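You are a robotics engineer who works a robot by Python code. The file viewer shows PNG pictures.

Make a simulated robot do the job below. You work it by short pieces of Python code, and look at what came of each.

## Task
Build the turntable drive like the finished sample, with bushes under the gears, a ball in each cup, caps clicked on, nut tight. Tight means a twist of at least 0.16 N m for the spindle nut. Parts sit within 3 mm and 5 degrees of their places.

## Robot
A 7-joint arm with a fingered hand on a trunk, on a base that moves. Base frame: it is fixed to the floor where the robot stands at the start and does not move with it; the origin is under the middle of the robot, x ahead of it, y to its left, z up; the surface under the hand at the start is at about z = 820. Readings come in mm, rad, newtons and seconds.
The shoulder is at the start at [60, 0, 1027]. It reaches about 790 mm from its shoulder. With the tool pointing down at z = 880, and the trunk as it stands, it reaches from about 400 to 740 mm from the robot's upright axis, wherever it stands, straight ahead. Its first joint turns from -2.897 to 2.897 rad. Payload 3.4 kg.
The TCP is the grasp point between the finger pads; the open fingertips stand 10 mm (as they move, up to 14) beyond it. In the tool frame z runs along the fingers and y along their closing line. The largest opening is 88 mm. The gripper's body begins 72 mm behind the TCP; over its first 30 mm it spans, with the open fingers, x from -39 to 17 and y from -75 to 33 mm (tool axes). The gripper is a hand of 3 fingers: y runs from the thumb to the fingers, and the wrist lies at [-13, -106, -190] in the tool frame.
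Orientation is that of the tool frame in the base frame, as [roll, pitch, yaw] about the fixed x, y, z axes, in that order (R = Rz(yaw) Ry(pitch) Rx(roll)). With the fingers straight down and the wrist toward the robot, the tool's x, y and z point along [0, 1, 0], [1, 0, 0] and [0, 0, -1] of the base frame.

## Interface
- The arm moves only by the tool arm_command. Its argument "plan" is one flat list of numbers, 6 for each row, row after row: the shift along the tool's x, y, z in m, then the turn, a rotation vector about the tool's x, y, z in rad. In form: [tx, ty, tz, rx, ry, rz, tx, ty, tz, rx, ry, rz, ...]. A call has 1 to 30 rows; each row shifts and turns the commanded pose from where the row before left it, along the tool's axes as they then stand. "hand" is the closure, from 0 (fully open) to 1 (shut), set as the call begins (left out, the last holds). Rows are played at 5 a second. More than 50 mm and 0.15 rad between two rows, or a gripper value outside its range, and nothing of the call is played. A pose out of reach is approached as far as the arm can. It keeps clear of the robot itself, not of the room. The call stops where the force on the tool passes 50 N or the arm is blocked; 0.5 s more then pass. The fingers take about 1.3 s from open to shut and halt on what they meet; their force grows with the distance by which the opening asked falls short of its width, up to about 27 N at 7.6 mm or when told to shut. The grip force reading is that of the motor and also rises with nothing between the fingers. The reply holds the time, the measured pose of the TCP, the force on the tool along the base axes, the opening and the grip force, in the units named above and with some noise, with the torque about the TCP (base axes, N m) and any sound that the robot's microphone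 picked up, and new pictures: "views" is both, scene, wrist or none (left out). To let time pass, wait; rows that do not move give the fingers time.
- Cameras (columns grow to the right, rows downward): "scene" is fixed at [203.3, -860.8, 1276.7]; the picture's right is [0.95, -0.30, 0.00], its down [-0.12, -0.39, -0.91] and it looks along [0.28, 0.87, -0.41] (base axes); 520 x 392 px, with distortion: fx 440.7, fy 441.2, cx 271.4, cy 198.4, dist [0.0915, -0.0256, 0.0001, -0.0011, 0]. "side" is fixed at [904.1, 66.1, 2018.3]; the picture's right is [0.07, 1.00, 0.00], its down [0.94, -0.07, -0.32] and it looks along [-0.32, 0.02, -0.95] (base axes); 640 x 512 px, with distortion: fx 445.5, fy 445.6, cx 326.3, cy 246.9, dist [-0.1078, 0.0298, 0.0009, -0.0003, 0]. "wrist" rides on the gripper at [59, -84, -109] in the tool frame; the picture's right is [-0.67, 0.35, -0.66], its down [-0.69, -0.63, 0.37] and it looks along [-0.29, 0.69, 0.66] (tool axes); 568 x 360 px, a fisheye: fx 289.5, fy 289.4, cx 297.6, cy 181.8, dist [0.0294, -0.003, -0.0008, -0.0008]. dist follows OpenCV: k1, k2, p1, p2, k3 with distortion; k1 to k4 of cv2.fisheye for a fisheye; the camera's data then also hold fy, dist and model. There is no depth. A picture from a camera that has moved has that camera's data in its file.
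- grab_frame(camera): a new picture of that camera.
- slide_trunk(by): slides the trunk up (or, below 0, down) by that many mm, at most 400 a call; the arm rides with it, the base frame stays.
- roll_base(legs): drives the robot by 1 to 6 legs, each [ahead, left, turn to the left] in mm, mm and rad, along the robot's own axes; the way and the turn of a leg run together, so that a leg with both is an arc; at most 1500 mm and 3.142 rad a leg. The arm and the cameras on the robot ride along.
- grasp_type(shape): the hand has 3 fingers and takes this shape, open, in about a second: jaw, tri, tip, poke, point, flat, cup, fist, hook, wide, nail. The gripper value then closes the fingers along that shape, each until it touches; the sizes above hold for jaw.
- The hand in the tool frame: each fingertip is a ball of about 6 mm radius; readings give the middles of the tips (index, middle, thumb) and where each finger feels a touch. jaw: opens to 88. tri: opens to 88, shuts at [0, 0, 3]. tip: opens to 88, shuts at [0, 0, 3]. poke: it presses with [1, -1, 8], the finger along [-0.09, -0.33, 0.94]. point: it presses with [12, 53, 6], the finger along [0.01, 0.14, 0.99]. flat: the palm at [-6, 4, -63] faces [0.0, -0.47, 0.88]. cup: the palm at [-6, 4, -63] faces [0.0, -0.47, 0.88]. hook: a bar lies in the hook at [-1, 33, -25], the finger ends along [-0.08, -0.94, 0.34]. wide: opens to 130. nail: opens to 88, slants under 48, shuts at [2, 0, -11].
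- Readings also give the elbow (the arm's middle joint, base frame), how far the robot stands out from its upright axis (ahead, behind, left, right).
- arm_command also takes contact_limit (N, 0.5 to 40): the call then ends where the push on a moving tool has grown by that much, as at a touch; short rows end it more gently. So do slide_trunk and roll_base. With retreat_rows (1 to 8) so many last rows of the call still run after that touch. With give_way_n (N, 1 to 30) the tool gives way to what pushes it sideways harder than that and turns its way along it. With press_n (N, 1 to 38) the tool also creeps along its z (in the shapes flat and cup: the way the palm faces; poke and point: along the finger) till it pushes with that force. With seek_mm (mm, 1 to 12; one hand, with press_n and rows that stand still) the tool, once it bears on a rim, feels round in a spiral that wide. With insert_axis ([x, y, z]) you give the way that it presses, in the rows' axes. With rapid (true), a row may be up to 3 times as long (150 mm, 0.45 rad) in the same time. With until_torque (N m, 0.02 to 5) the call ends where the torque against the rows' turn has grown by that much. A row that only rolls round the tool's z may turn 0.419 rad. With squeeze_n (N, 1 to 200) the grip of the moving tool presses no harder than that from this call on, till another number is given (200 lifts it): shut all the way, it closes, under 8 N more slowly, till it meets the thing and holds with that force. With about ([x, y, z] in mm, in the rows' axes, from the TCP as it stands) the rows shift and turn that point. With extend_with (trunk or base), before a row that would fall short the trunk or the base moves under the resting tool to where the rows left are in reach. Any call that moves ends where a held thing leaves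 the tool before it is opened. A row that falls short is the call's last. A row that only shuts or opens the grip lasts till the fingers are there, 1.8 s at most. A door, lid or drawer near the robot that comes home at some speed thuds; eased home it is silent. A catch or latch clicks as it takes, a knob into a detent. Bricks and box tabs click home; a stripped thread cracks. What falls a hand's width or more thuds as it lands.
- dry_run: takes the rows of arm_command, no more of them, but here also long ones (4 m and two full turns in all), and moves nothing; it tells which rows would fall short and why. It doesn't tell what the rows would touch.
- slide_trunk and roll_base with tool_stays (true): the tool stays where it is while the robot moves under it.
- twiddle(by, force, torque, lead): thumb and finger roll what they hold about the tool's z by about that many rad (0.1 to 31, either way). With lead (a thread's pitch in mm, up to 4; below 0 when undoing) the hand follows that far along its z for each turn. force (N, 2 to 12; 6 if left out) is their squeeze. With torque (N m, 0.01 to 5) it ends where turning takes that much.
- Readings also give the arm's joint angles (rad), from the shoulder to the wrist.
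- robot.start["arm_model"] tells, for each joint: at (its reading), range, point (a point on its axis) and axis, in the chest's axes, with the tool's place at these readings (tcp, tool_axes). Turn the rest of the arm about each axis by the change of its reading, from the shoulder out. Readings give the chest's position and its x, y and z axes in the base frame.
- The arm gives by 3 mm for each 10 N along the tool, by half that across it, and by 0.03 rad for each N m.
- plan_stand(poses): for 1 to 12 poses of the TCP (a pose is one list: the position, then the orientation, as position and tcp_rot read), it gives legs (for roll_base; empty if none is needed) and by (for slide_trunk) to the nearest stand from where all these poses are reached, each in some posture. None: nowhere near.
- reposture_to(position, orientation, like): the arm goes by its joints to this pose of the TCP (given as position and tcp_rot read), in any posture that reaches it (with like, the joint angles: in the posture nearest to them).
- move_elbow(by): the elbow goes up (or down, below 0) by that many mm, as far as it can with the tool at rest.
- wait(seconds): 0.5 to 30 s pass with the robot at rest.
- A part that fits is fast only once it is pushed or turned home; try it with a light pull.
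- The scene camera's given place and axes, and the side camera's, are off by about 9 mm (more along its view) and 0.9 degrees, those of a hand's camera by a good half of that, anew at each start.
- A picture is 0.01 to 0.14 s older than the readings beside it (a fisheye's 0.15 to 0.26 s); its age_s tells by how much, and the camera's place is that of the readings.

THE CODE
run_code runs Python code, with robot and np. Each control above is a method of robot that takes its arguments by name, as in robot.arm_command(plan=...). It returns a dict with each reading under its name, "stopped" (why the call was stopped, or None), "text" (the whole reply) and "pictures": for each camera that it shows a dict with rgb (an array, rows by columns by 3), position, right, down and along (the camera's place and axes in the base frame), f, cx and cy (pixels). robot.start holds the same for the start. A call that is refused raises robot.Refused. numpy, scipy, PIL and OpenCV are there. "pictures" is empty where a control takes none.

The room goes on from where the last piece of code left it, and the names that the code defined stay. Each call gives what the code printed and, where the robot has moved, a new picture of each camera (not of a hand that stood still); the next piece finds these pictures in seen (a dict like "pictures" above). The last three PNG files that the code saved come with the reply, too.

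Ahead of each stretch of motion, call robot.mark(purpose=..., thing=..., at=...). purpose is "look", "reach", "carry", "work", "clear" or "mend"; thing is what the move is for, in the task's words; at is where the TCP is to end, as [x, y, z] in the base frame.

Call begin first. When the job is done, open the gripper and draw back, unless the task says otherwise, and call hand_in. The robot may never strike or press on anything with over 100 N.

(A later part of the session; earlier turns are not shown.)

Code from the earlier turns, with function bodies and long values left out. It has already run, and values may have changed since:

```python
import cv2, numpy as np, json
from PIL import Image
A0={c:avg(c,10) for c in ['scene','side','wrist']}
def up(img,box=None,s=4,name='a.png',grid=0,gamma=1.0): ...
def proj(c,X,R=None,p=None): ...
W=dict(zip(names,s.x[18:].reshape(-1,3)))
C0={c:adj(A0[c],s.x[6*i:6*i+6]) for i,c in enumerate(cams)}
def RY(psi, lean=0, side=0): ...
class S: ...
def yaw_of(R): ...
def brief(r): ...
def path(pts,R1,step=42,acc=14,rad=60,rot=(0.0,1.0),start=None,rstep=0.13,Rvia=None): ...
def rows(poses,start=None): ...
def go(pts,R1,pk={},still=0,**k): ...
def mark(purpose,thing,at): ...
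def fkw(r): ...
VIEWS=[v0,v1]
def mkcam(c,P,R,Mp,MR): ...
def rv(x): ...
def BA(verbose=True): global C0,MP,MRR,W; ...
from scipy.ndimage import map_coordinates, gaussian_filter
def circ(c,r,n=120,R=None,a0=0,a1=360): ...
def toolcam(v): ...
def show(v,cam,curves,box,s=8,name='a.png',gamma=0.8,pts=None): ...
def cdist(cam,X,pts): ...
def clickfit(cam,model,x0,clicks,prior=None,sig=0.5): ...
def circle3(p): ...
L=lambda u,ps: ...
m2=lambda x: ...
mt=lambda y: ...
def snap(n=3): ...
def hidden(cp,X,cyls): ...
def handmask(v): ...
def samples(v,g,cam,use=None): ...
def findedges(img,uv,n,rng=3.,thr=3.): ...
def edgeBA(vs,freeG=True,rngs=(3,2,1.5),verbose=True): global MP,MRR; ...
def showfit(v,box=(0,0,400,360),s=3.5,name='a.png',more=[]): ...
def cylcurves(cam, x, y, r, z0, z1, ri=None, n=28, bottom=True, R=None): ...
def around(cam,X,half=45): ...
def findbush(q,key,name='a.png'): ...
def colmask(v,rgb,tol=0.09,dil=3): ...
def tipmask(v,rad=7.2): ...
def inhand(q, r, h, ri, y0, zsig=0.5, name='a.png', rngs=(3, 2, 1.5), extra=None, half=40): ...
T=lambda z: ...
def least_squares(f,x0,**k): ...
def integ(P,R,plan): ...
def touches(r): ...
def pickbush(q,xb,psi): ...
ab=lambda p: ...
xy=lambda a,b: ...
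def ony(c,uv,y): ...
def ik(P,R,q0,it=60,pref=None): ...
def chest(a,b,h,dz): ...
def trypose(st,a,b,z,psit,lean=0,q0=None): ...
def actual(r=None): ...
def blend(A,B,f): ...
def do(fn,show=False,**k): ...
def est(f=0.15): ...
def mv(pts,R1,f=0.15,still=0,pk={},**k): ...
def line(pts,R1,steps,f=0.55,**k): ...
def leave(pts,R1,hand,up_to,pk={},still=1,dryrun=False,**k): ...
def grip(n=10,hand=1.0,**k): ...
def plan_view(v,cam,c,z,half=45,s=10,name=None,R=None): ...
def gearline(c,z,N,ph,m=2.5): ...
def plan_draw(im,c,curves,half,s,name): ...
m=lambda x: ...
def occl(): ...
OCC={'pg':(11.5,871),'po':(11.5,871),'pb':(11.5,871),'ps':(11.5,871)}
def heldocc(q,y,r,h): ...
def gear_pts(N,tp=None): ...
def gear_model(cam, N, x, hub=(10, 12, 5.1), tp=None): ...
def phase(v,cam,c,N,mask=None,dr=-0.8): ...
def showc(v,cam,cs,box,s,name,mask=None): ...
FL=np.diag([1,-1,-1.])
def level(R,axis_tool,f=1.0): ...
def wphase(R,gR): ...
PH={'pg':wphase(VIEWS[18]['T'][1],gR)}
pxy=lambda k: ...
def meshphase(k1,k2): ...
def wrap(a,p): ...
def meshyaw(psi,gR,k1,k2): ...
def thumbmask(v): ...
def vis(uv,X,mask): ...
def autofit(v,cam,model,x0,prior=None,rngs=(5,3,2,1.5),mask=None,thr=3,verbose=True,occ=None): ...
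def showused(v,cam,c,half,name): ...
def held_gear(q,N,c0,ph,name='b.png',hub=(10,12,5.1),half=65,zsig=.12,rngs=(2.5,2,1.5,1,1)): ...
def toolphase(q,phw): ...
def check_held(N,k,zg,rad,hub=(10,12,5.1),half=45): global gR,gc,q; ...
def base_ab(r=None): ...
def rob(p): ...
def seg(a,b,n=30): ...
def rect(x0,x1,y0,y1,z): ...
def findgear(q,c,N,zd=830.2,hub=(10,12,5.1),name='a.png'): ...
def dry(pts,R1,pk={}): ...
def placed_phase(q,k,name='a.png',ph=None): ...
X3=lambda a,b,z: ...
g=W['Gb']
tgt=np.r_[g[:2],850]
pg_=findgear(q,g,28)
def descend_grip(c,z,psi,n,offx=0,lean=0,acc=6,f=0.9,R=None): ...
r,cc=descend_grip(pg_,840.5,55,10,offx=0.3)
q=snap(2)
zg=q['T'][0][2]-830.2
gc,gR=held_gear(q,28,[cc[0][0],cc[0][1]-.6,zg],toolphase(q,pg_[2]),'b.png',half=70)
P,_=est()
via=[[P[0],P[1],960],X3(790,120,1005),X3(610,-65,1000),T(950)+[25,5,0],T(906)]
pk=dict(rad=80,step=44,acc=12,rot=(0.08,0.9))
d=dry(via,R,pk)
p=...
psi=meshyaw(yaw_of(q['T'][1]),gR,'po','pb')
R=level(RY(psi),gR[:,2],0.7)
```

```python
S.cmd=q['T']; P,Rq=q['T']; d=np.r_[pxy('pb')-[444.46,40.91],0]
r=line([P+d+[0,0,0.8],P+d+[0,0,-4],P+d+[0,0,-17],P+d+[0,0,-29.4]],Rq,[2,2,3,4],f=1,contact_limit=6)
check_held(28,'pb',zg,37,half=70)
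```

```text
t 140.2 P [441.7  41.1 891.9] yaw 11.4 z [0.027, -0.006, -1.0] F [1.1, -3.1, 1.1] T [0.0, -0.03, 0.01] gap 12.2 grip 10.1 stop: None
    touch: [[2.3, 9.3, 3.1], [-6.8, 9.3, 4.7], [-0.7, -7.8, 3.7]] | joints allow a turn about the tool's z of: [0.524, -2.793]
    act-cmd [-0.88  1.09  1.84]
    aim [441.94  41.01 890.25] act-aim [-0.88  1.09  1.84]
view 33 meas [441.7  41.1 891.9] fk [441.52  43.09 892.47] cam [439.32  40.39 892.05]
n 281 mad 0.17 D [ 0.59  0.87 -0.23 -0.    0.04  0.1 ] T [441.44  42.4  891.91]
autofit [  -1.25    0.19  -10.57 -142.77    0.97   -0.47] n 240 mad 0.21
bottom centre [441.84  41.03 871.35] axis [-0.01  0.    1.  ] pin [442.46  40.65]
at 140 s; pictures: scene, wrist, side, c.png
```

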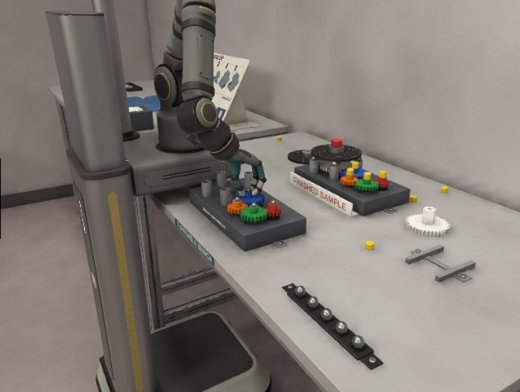

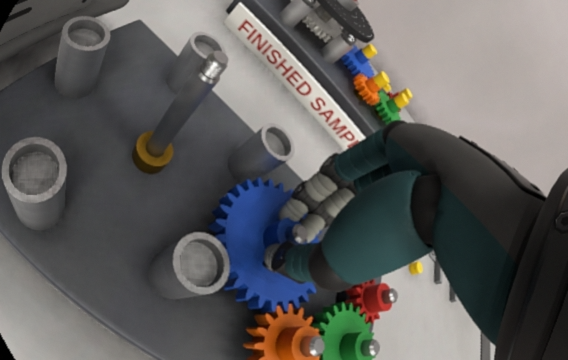

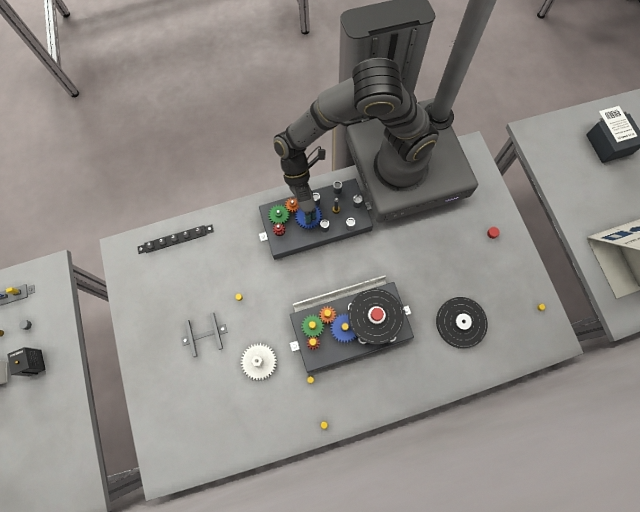

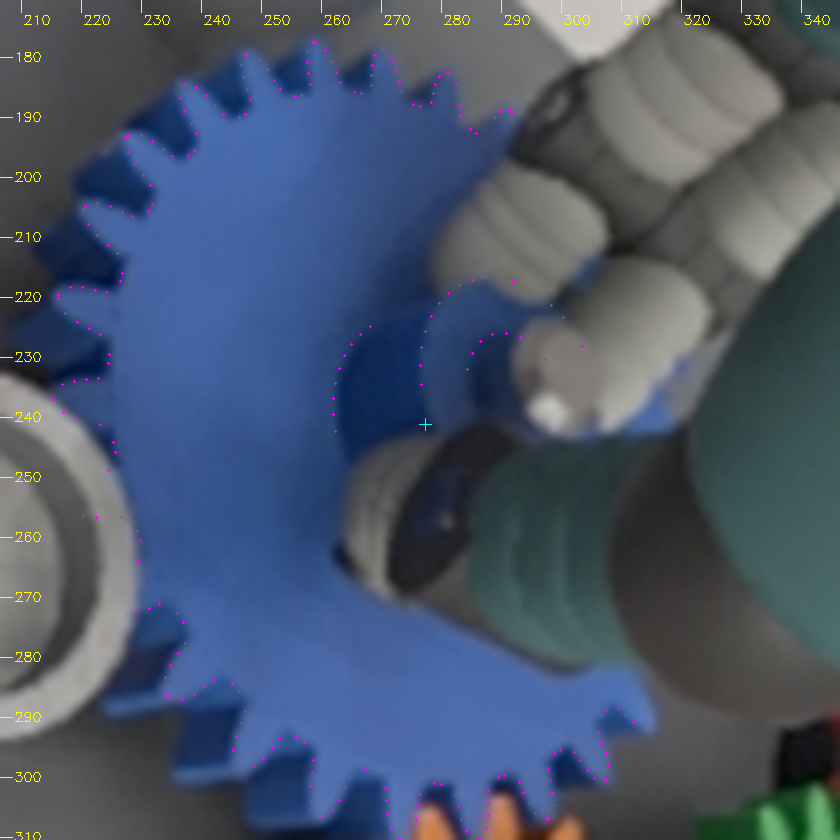

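```python
PH['pb']=wphase(q['T'][1],gR); OCC['pb']=(38,881)
g=W['Gw']; ims=[plan_view(A0['side'],C0['side'],g,864.2,25,10)]+[plan_view(VIEWS[i],VIEWS[i]['cam'],g,864.2,25,10) for i in (0,16,21,22)]+[plan_view(A0['scene'],C0['scene'],g,864.2,25,10)]
ims=[np.clip((i.astype(float)-150)*2.4,0,255).astype(np.uint8) for i in ims]
Image.fromarray(np.vstack([np.hstack(ims[:3]),np.hstack(ims[3:])])).save('a.png')
```

```text
at 140 s; pictures: a.png
```

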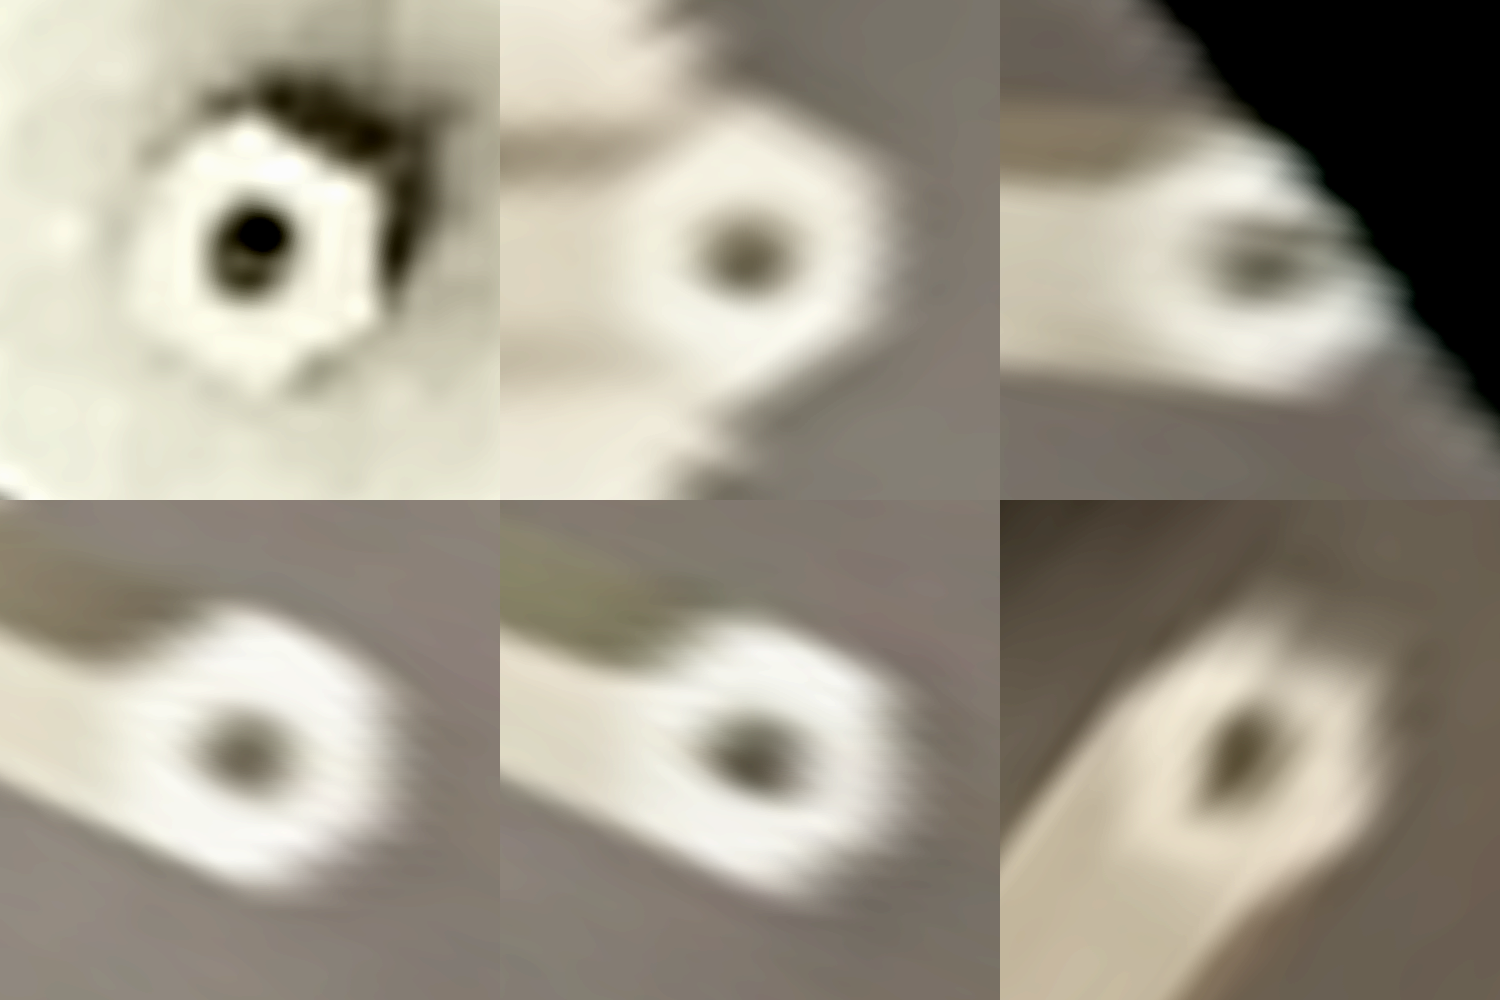

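```python
g=W['Gw']; R=RY(-2); tgt=np.r_[g[:2],868]
via=[X3(600,-200,965),[g[0],g[1],935],tgt]; pk=dict(rad=55,rot=(0.1,0.92),step=44,acc=12)
leave(via,R,0.48,955,pk=pk,dryrun=True)
```

```text
17 every row is in reach
fingertips at the last pose, as now bent (base frame): [[832.0, -106.0, 865.0], [830.0, -119.0, 865.0], [807.0, -109.0, 865.0]]
at 140 s; pictures: scene, wrist, side
```

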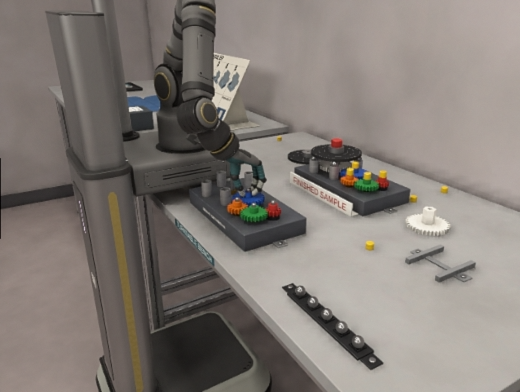

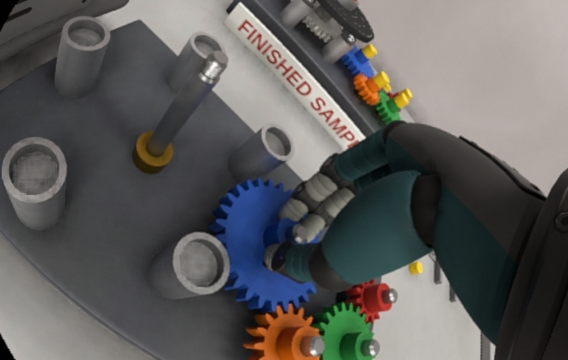

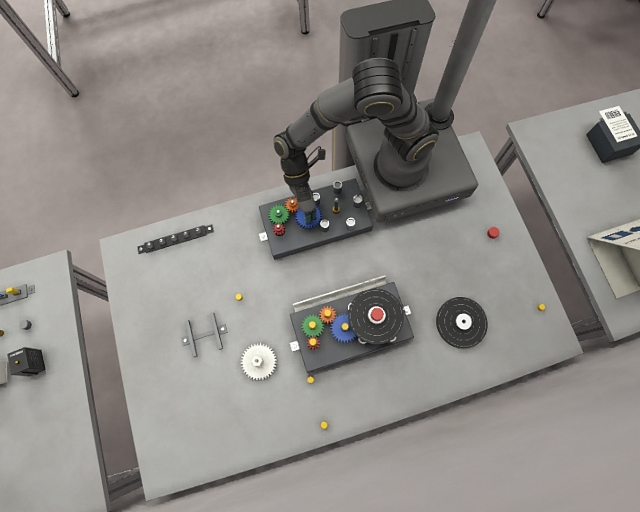

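```python
mark('reach','white gear',[g[0],g[1],852])
leave(via,R,0.48,955,pk=pk)
q=snap(); up(q['f32'],(160,140,360,340),6,'a.png',10,1.6)
im=plan_view(q,q['cam'],g,830.2,60,8); Image.fromarray(np.clip((im.astype(float)-130)*2,0,255).astype(np.uint8)).save('b.png')
im=plan_view(q,q['cam'],g,864.2,25,16); Image.fromarray(np.clip((im.astype(float)-130)*2,0,255).astype(np.uint8)).save('c.png')
```

```text
t 146.3 P [ 819.1 -106.6  867. ] yaw -2.0 z [-0.001, -0.003, -1.0] F [0.7, 0.3, 0.0] T [0.02, -0.01, -0.02] gap 45.3 grip 0.1 stop: None
    joints allow a turn about the tool's z of: [1.745, 0.0]
    act-cmd [-1.74  3.81 -0.83]
    n 17 aim [ 820.18 -110.94  868.  ] act-aim [-1.65  3.63 -1.08] q [0.951, 1.29, -0.34, 0.684, 1.007, 0.89, -1.255]
view 34 meas [ 819.1 -106.6  867. ] fk [ 819.06 -108.02  867.05] cam [ 817.07 -108.44  866.08]
at 146 s; pictures: scene, wrist, side, a.png, b.png, c.png
```

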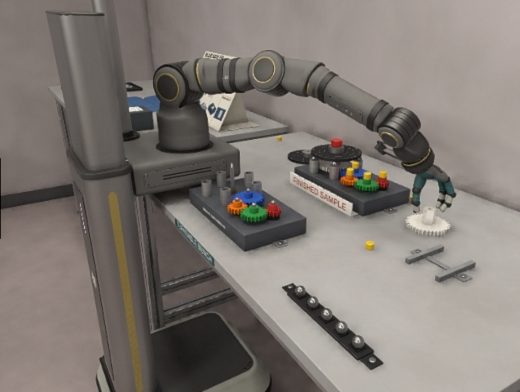

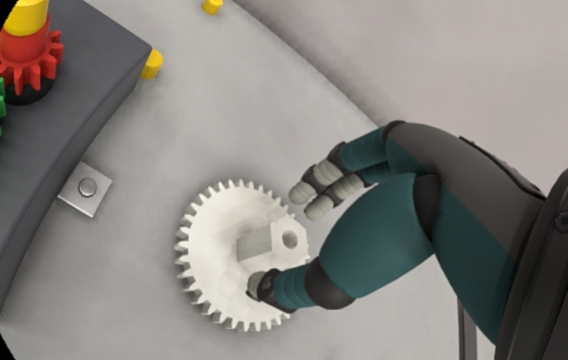

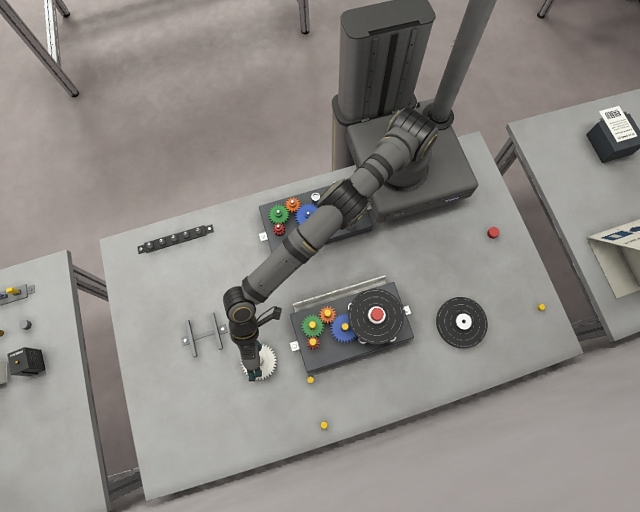

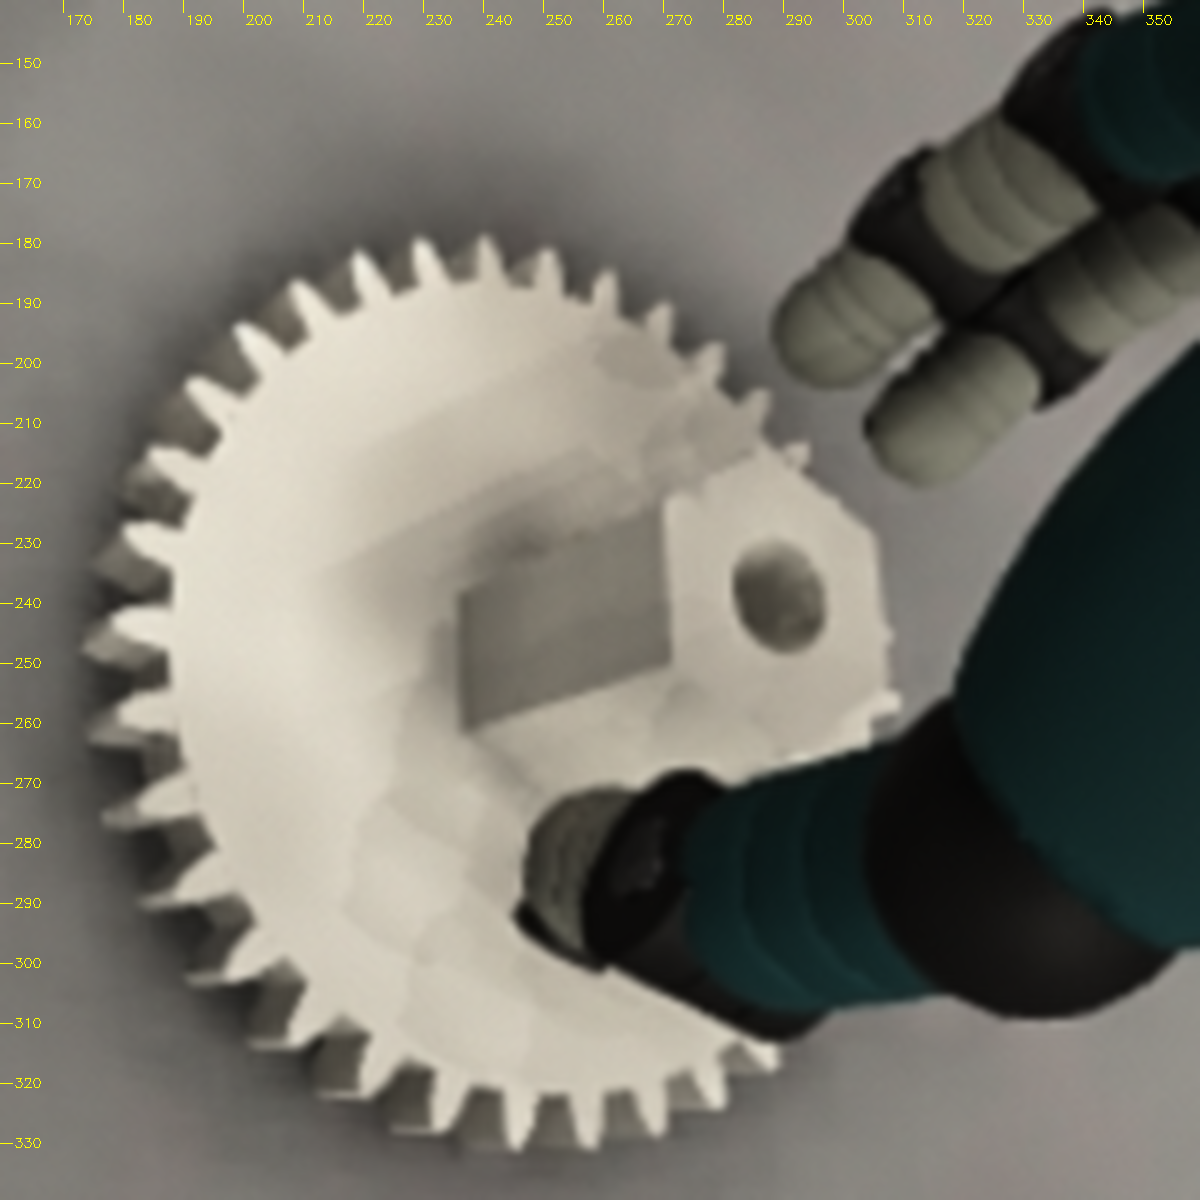

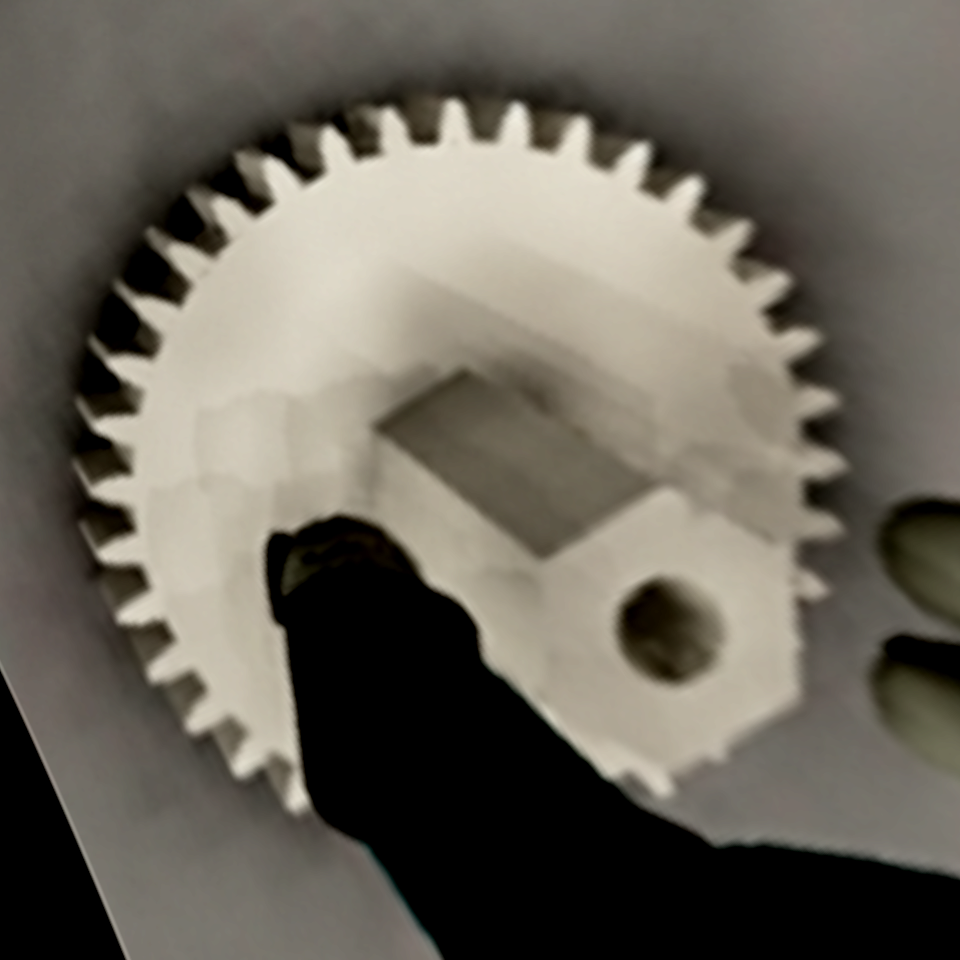

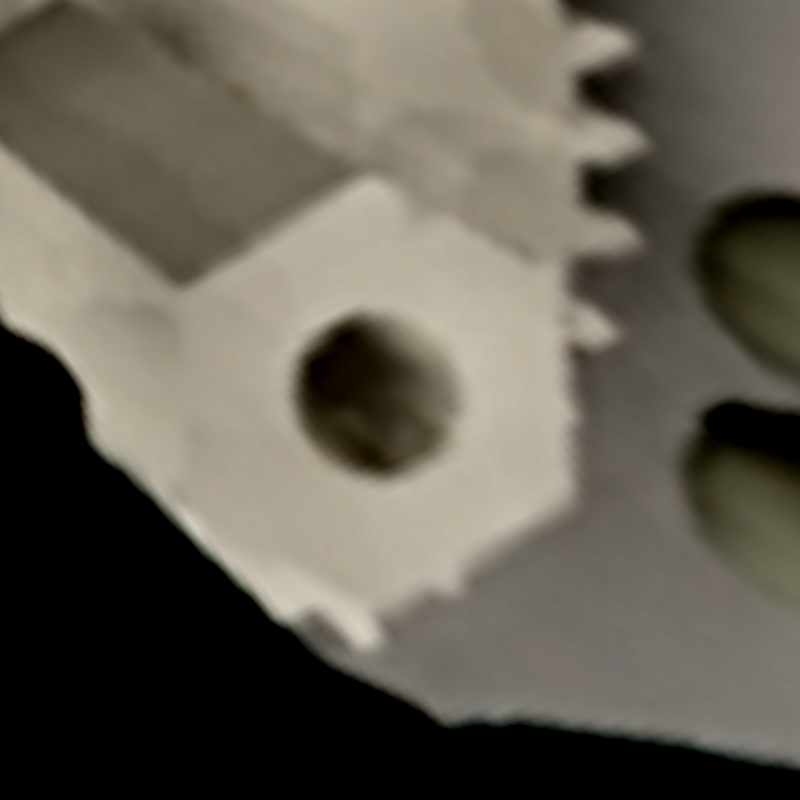

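```python
def white_model(cam,x,hh=34,hexrel=0):
    Rg=rv(np.radians([x[4],x[5],0]))@rv([0,0,np.radians(x[3])]); c=np.array(x[:3])
    cs=list(gear_pts(36))+[circ([0,0,hh],5.1,16,a1=337.5)]
    V=np.array([[13.86*np.cos(np.radians(30+60*k+hexrel)),13.86*np.sin(np.radians(30+60*k+hexrel)),hh] for k in range(7)])
    for k in range(6): cs.append(np.linspace(V[k],V[k+1],7)[1:-1])
    return [p@Rg.T+c for p in cs]
cam=q['cam']; mk=tipmask(q); oc=lambda p:[(p[0],p[1],12,831,863)]
ph,_=phase(q,cam,[818.8,-110.6,830.2],36,mk); print(ph)
pw=autofit(q,cam,lambda p:white_model(cam,[p[0],p[1],830.2,p[2],0,0],p[3],p[4]),[818.6,-110.5,ph,34,0],mask=mk,rngs=(2,1.5,1,1),occ=oc)
showused(q,cam,[pw[0],pw[1],835],85,'a.png'); HEXREL=pw[4]; HH=pw[3]
r,cc=descend_grip(pw,852,pw[2]+HEXREL,12,offx=-0.5,f=0.8)
q=snap(2); zg=q['T'][0][2]-830.2
def held_white(q,c0,ph,name='b.png',zsig=.12,rngs=(2.5,2,1.5,1,1)):
    cam=mkcam(q,np.zeros(3),FL,MP,MRR); c=FL@np.array(c0,float); mk=(tipmask(q),thumbmask(q),c[2]+HH-1.5)
    p=autofit(q,cam,lambda p:white_model(cam,p,HH,HEXREL),np.r_[c,ph,0,0],prior=lambda p:np.r_[(p[2]-c[2])/zsig,p[4:6]/2.5],mask=mk,rngs=rngs,occ=lambda p:[(p[0],p[1],12,p[2]+.5,p[2]+HH-1)])
    showused(q,cam,p[:3],88,name); S.ph=p[3]
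    return FL@p[:3],FL@rv(np.radians([p[4],p[5],0]))@rv([0,0,np.radians(p[3])])
c0=q['T'][1].T@(np.array([pw[0],pw[1],830.2])-q['T'][0]); print(c0)
gc,gR=held_white(q,[c0[0],c0[1],zg],toolphase(q,pw[2]))
```

```text
2.31173012027755
autofit [ 818.56 -110.46    2.18   34.24    0.56] n 379 mad 0.20
t 147.5 P [ 818.9 -112.1  852.8] yaw 2.5 z [0.001, -0.002, -1.0] F [-0.1, -0.3, 0.1] T [0.0, 0.02, 0.0] gap 45.3 grip 0.1 stop: None
    joints allow a turn about the tool's z of: [1.745, 0.0]
    act-cmd [-1.45 -0.03  0.26]
    n 4 aim [ 818.54 -109.96  852.  ] act-aim [-0.16 -2.31  1.  ] q [1.004, 1.429, -0.337, 0.459, 0.986, 0.979, -1.251]
t 149.1 P [ 818.9 -112.2  852.4] yaw 2.5 z [0.001, -0.002, -1.0] F [0.4, -0.2, -0.7] T [0.02, -0.07, 0.0] gap 17.7 grip 11.8 stop: None
    mean force: [-0.03, 0.06, -0.1] | touch: [[4.4, 11.0, 2.5], [-5.6, 9.8, 2.7], [0.0, -12.5, 2.2]] | joints allow a turn about the tool's z of: [1.745, 0.0]
    act-cmd [-1.12 -0.05  0.06]
    tips [[5.2, 14.8, 3.4], [-8.7, 12.5, 2.4], [-0.4, -15.4, 1.7]]
    touch circle (array([ 0.7 , -0.47]), np.float64(12.05063255445831))
view 35 meas [ 818.9 -112.2  852.4] fk [ 819.19 -112.38  853.47] cam [ 816.72 -112.86  852.1 ]
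[ 2.03  0.39 22.45]
autofit [  2.15   0.62 -22.25 -92.06   3.53   1.75] n 222 mad 0.46
at 149 s; pictures: scene, wrist, side, a.png, b.png
```

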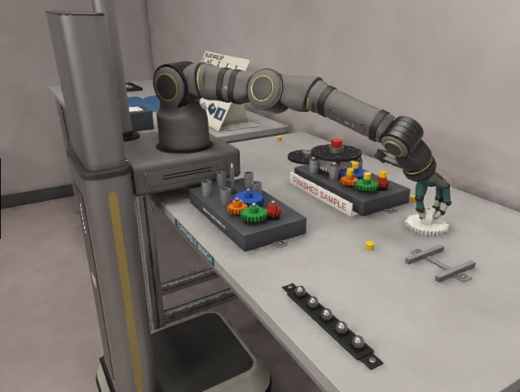

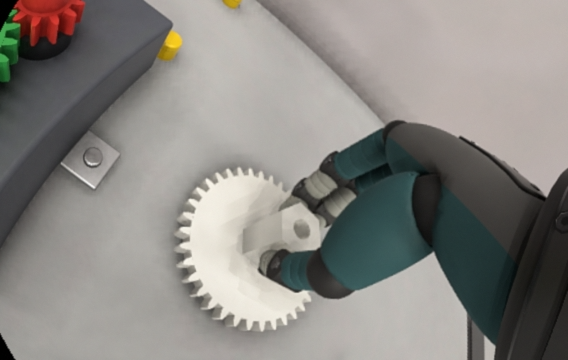

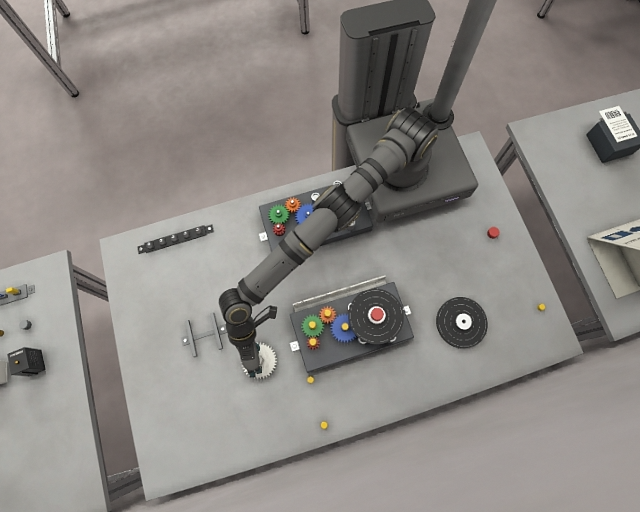

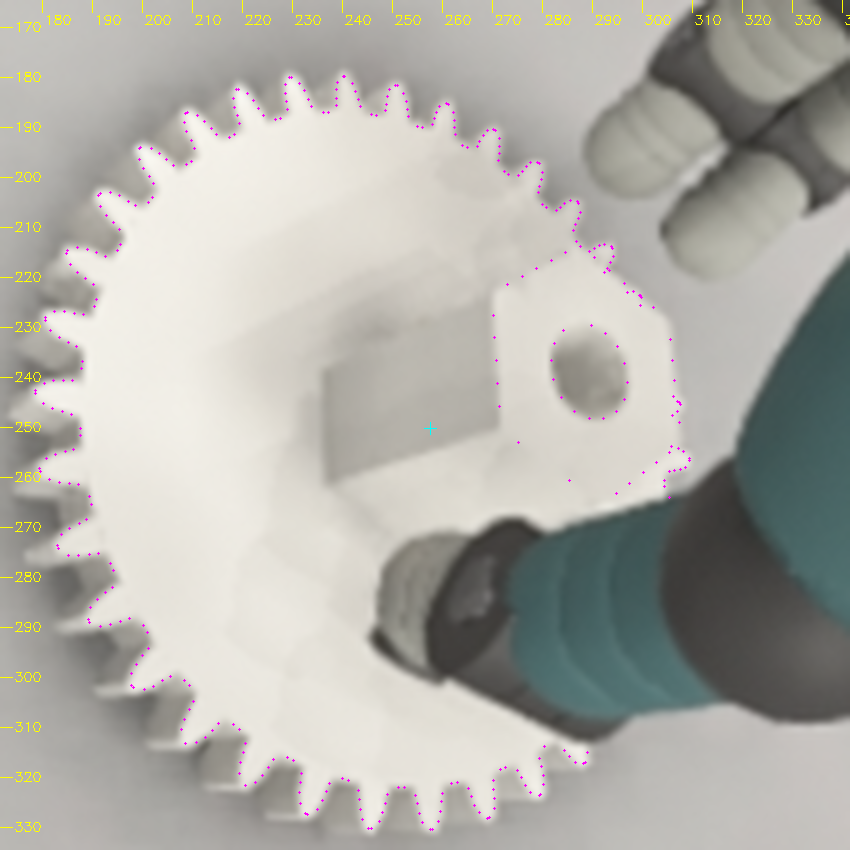

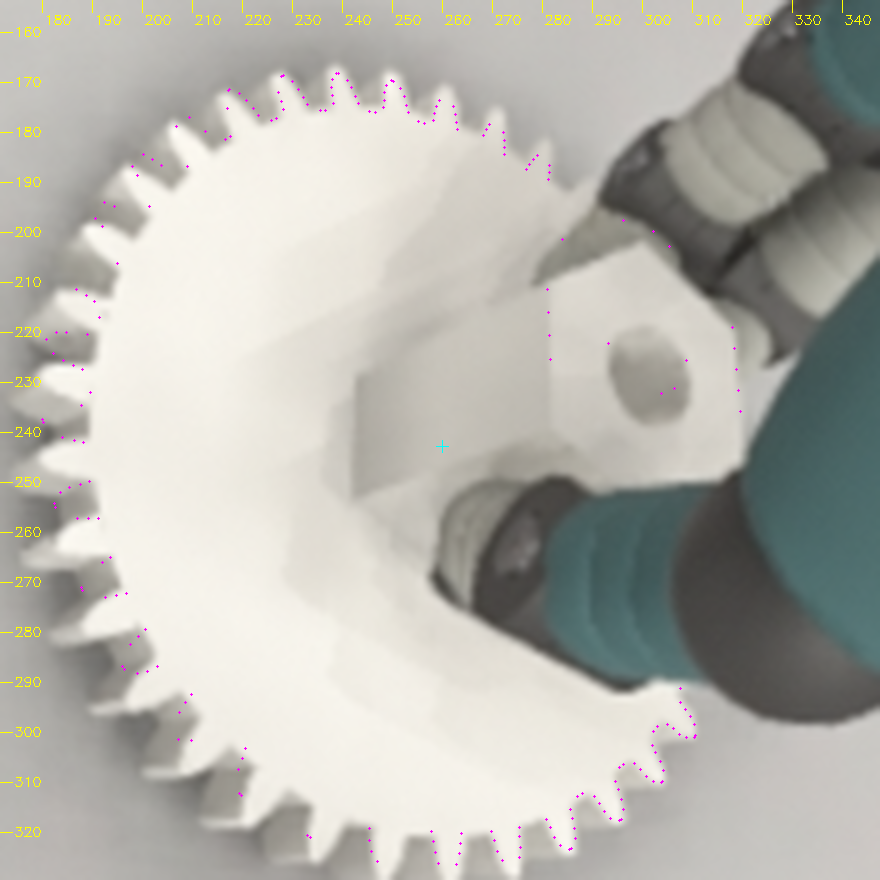

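```python
def score(v,cam,cs,mask):
    uvs=[proj(cam,c) for c in cs]; t=np.concatenate([np.gradient(k,axis=0) for k in uvs]); uv=np.concatenate(uvs); X=np.concatenate(cs)
    t/=np.linalg.norm(t,axis=1)[:,None]; n=np.stack([-t[:,1],t[:,0]],1); ok=vis(uv,X,mask); f=lambda p:np.stack([map_coordinates(v['f32'][...,c],[p[:,1],p[:,0]],order=1,mode='nearest') for c in range(3)],1)
    return np.sqrt(np.linalg.norm(f(uv+.8*n)-f(uv-.8*n),axis=1))[ok].mean()
def held_white(q,c0,ph,name='b.png',zsig=.12,rngs=(1.5,1.2,1,1)):
    cam=mkcam(q,np.zeros(3),FL,MP,MRR); c=FL@np.array(c0,float); mk=(tipmask(q),thumbmask(q),c[2]+HH-1.5)
    cand=[np.r_[c+[dx,dy,0],ph+dp,0,0] for dx in np.arange(-2,2.1,1) for dy in np.arange(-2,2.1,1) for dp in np.arange(-4,4.1,1)]
    sc_=[score(q,cam,white_model(cam,p,HH,HEXREL),mk) for p in cand]; p0=cand[int(np.argmax(sc_))]; print('start',p0,max(sc_))
    p=autofit(q,cam,lambda p:white_model(cam,p,HH,HEXREL),p0,prior=lambda p:np.r_[(p[2]-c[2])/zsig,p[4:6]/2.5],mask=mk,rngs=rngs,occ=lambda p:[(p[0],p[1],12,p[2]+.5,p[2]+HH-1)])
    showused(q,cam,p[:3],88,name); S.ph=p[3]
    return FL@p[:3],FL@rv(np.radians([p[4],p[5],0]))@rv([0,0,np.radians(p[3])])
gc,gR=held_white(q,[1,-0.5,zg],toolphase(q,pw[2]))
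psi=meshyaw(40,gR,'pb','ps'); print(psi,gc)
R=RY(psi); pin=pxy('ps'); off=gc-10*gR[:,2]; P,_=est()
via=[[P[0]-8,P[1]+8,960],X3(560,-120,1010),T(985)+[12,-25,0],T(944)]; pk=dict(rad=70,step=40,acc=11,rot=(0.15,0.9))
d=dry(via+[T(870)],R,pk)
```

```text
start [  1.     1.5  -22.46 -89.3    0.     0.  ] 8.730568288025228
autofit [  1.64   1.66 -21.85 -89.1   -0.1   -0.09] n 350 mad 0.14
40.87728161915646 [ 1.64 -1.66 21.85]
19 every row is in reach
at 149 s; pictures: scene, wrist, side, b.png
```

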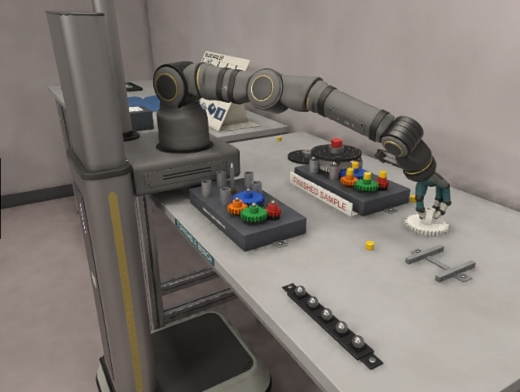

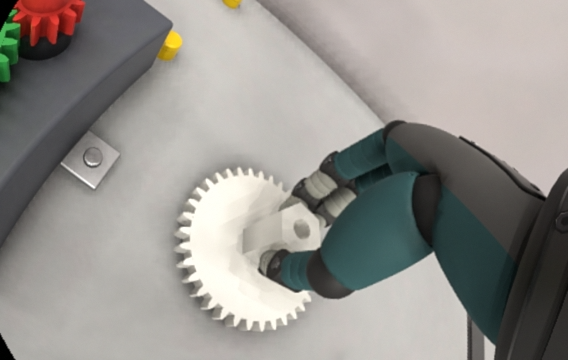

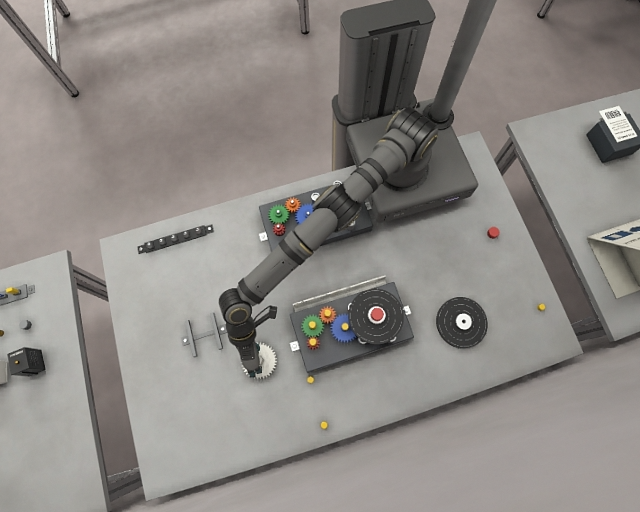

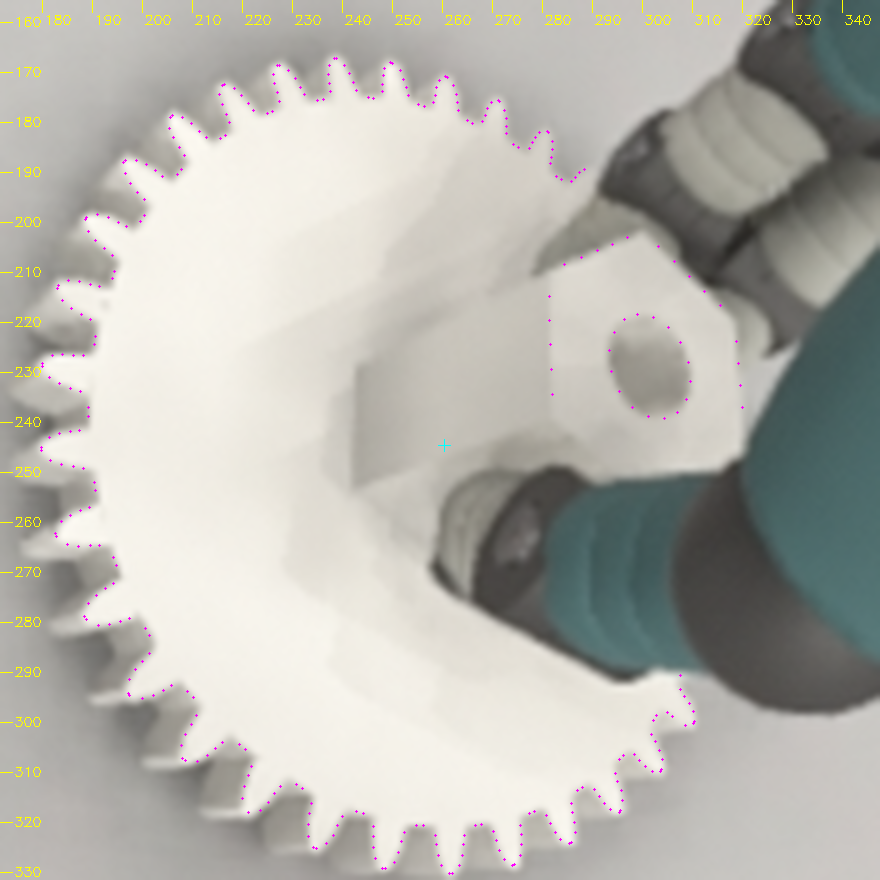

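```python
mark('carry','white gear',T(870))
mv(via,R,pk=pk,still=1)
def check_white():
    global q,gc,gR
    q=snap(3); q['extra']=occl()+heldocc(q,gc,47,10)+heldocc(q,gc-[0,0,34],13,34); edgeBA([q],freeG=False)
    gc,gR=held_white(q,[gc[0],gc[1],zg],S.ph,'c.png',zsig=.06)
    P,Rq=q['T']; print('bottom centre',P+Rq@(gc-10*gR[:,2]),'axis',Rq@gR[:,2],'pin',pxy('ps'))
zg=22.3; check_white()
p=placed_phase(q,'pb'); print(PH['pb'],meshyaw(yaw_of(q['T'][1]),gR,'pb','ps'))
```

```text
t 154.1 P [424.5 117.6 976.6] yaw 40.9 z [-0.001, -0.003, -1.0] F [0.2, 0.4, -1.3] T [0.01, -0.03, -0.01] gap 17.2 grip 12.3 stop: None
    touch: [[4.0, 12.0, 2.3], [-6.5, 9.2, 4.1], [0.2, -12.6, 1.6]] | joints allow a turn about the tool's z of: [0.349, -1.047]
    act-cmd [-2.04 -1.08  0.88]
    n 19 aim [425.62 118.15 975.85] act-aim [-1.95 -1.23  0.91] q [1.166, -0.087, -0.571, 2.416, 0.485, 1.248, -2.468]
view 36 meas [424.5 117.6 976.6] fk [423.94 116.24 977.13] cam [423.21 116.25 976.83]
n 166 mad 0.26 D [-0.25  0.9  -0.77 -0.02 -0.02  0.02] T [423.63 117.6  976.08]
start [  1.64   0.66 -22.3  -88.1    0.     0.  ] 7.850400566808588
autofit [  2.13   0.89 -22.09 -87.82   0.04  -0.39] n 338 mad 0.15
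bottom centre [421.5  118.55 943.99] axis [ 0.01 -0.    1.  ] pin [423.3  118.33]
autofit [-43.95 441.96  40.56 879.73] n 83 mad 0.27
-41.32607241798731 39.595533023110605
at 154 s; pictures: scene, wrist, side, c.png, a.png
```

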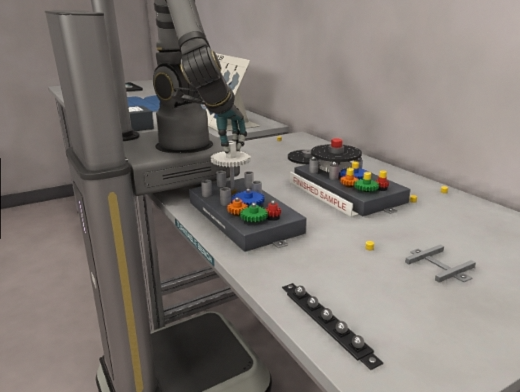

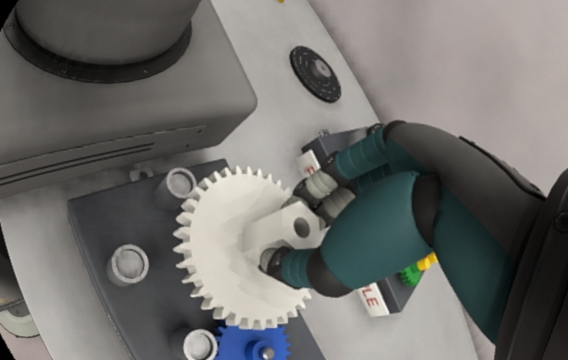

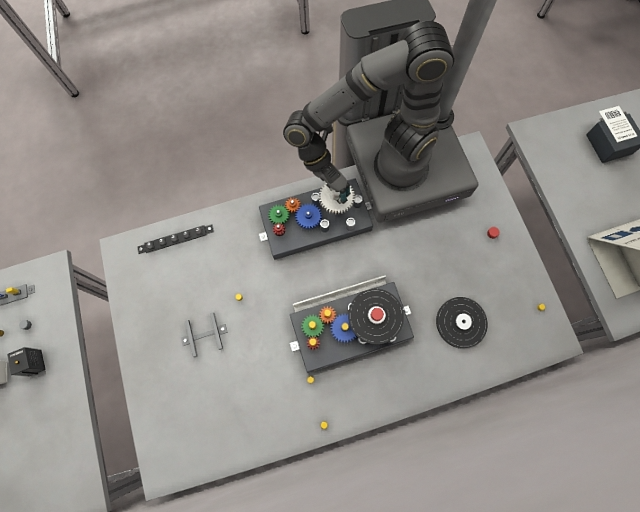

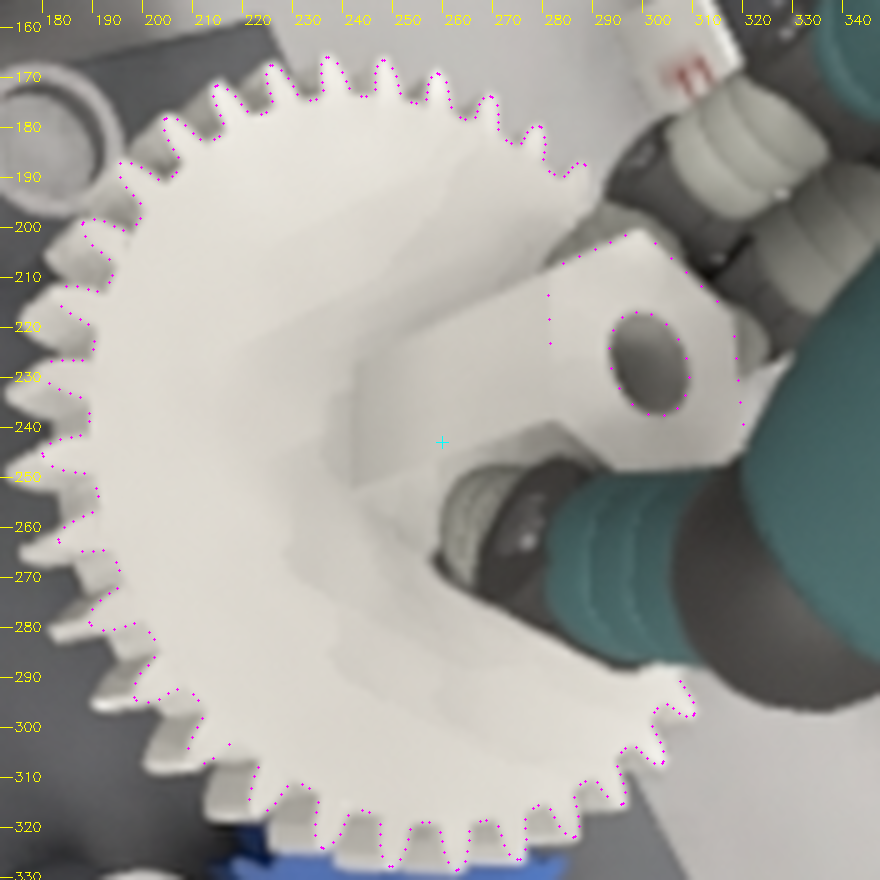

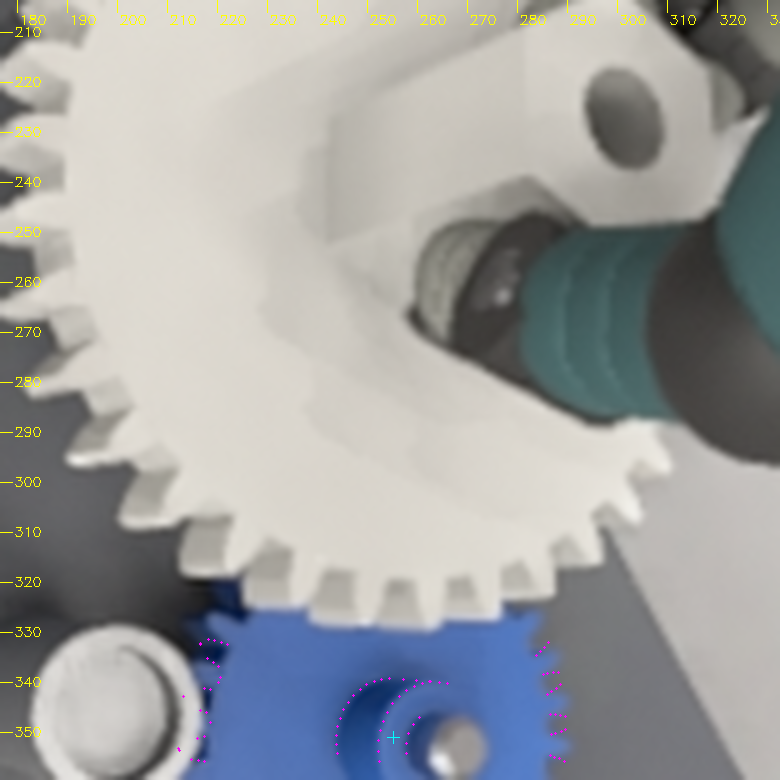

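```python
c=pxy('pb')
ims=[]
for v,phs in ((q,(-41.3,-43.95)),(VIEWS[33],(-41.3,))):
    for ph in phs:
        im=plan_view(v,v['cam'],c,879.8 if v is q else 881.2,42,7)
        X=gearline(c,0,28,ph); p_=np.stack([(X[:,0]-c[0]+42)*7,(-(X[:,1]-c[1])+42)*7],1)
        for k in range(28):
            a=np.radians(ph)+2*np.pi*k/28; cv2.line(im,(int((42+30*np.cos(a))*7),int((42-30*np.sin(a))*7)),(int((42+39*np.cos(a))*7),int((42-39*np.sin(a))*7)),(255,255,0),1)
        ims.append(im)
Image.fromarray(np.hstack(ims)).save('a.png')
```

```text
at 154 s; pictures: a.png
```

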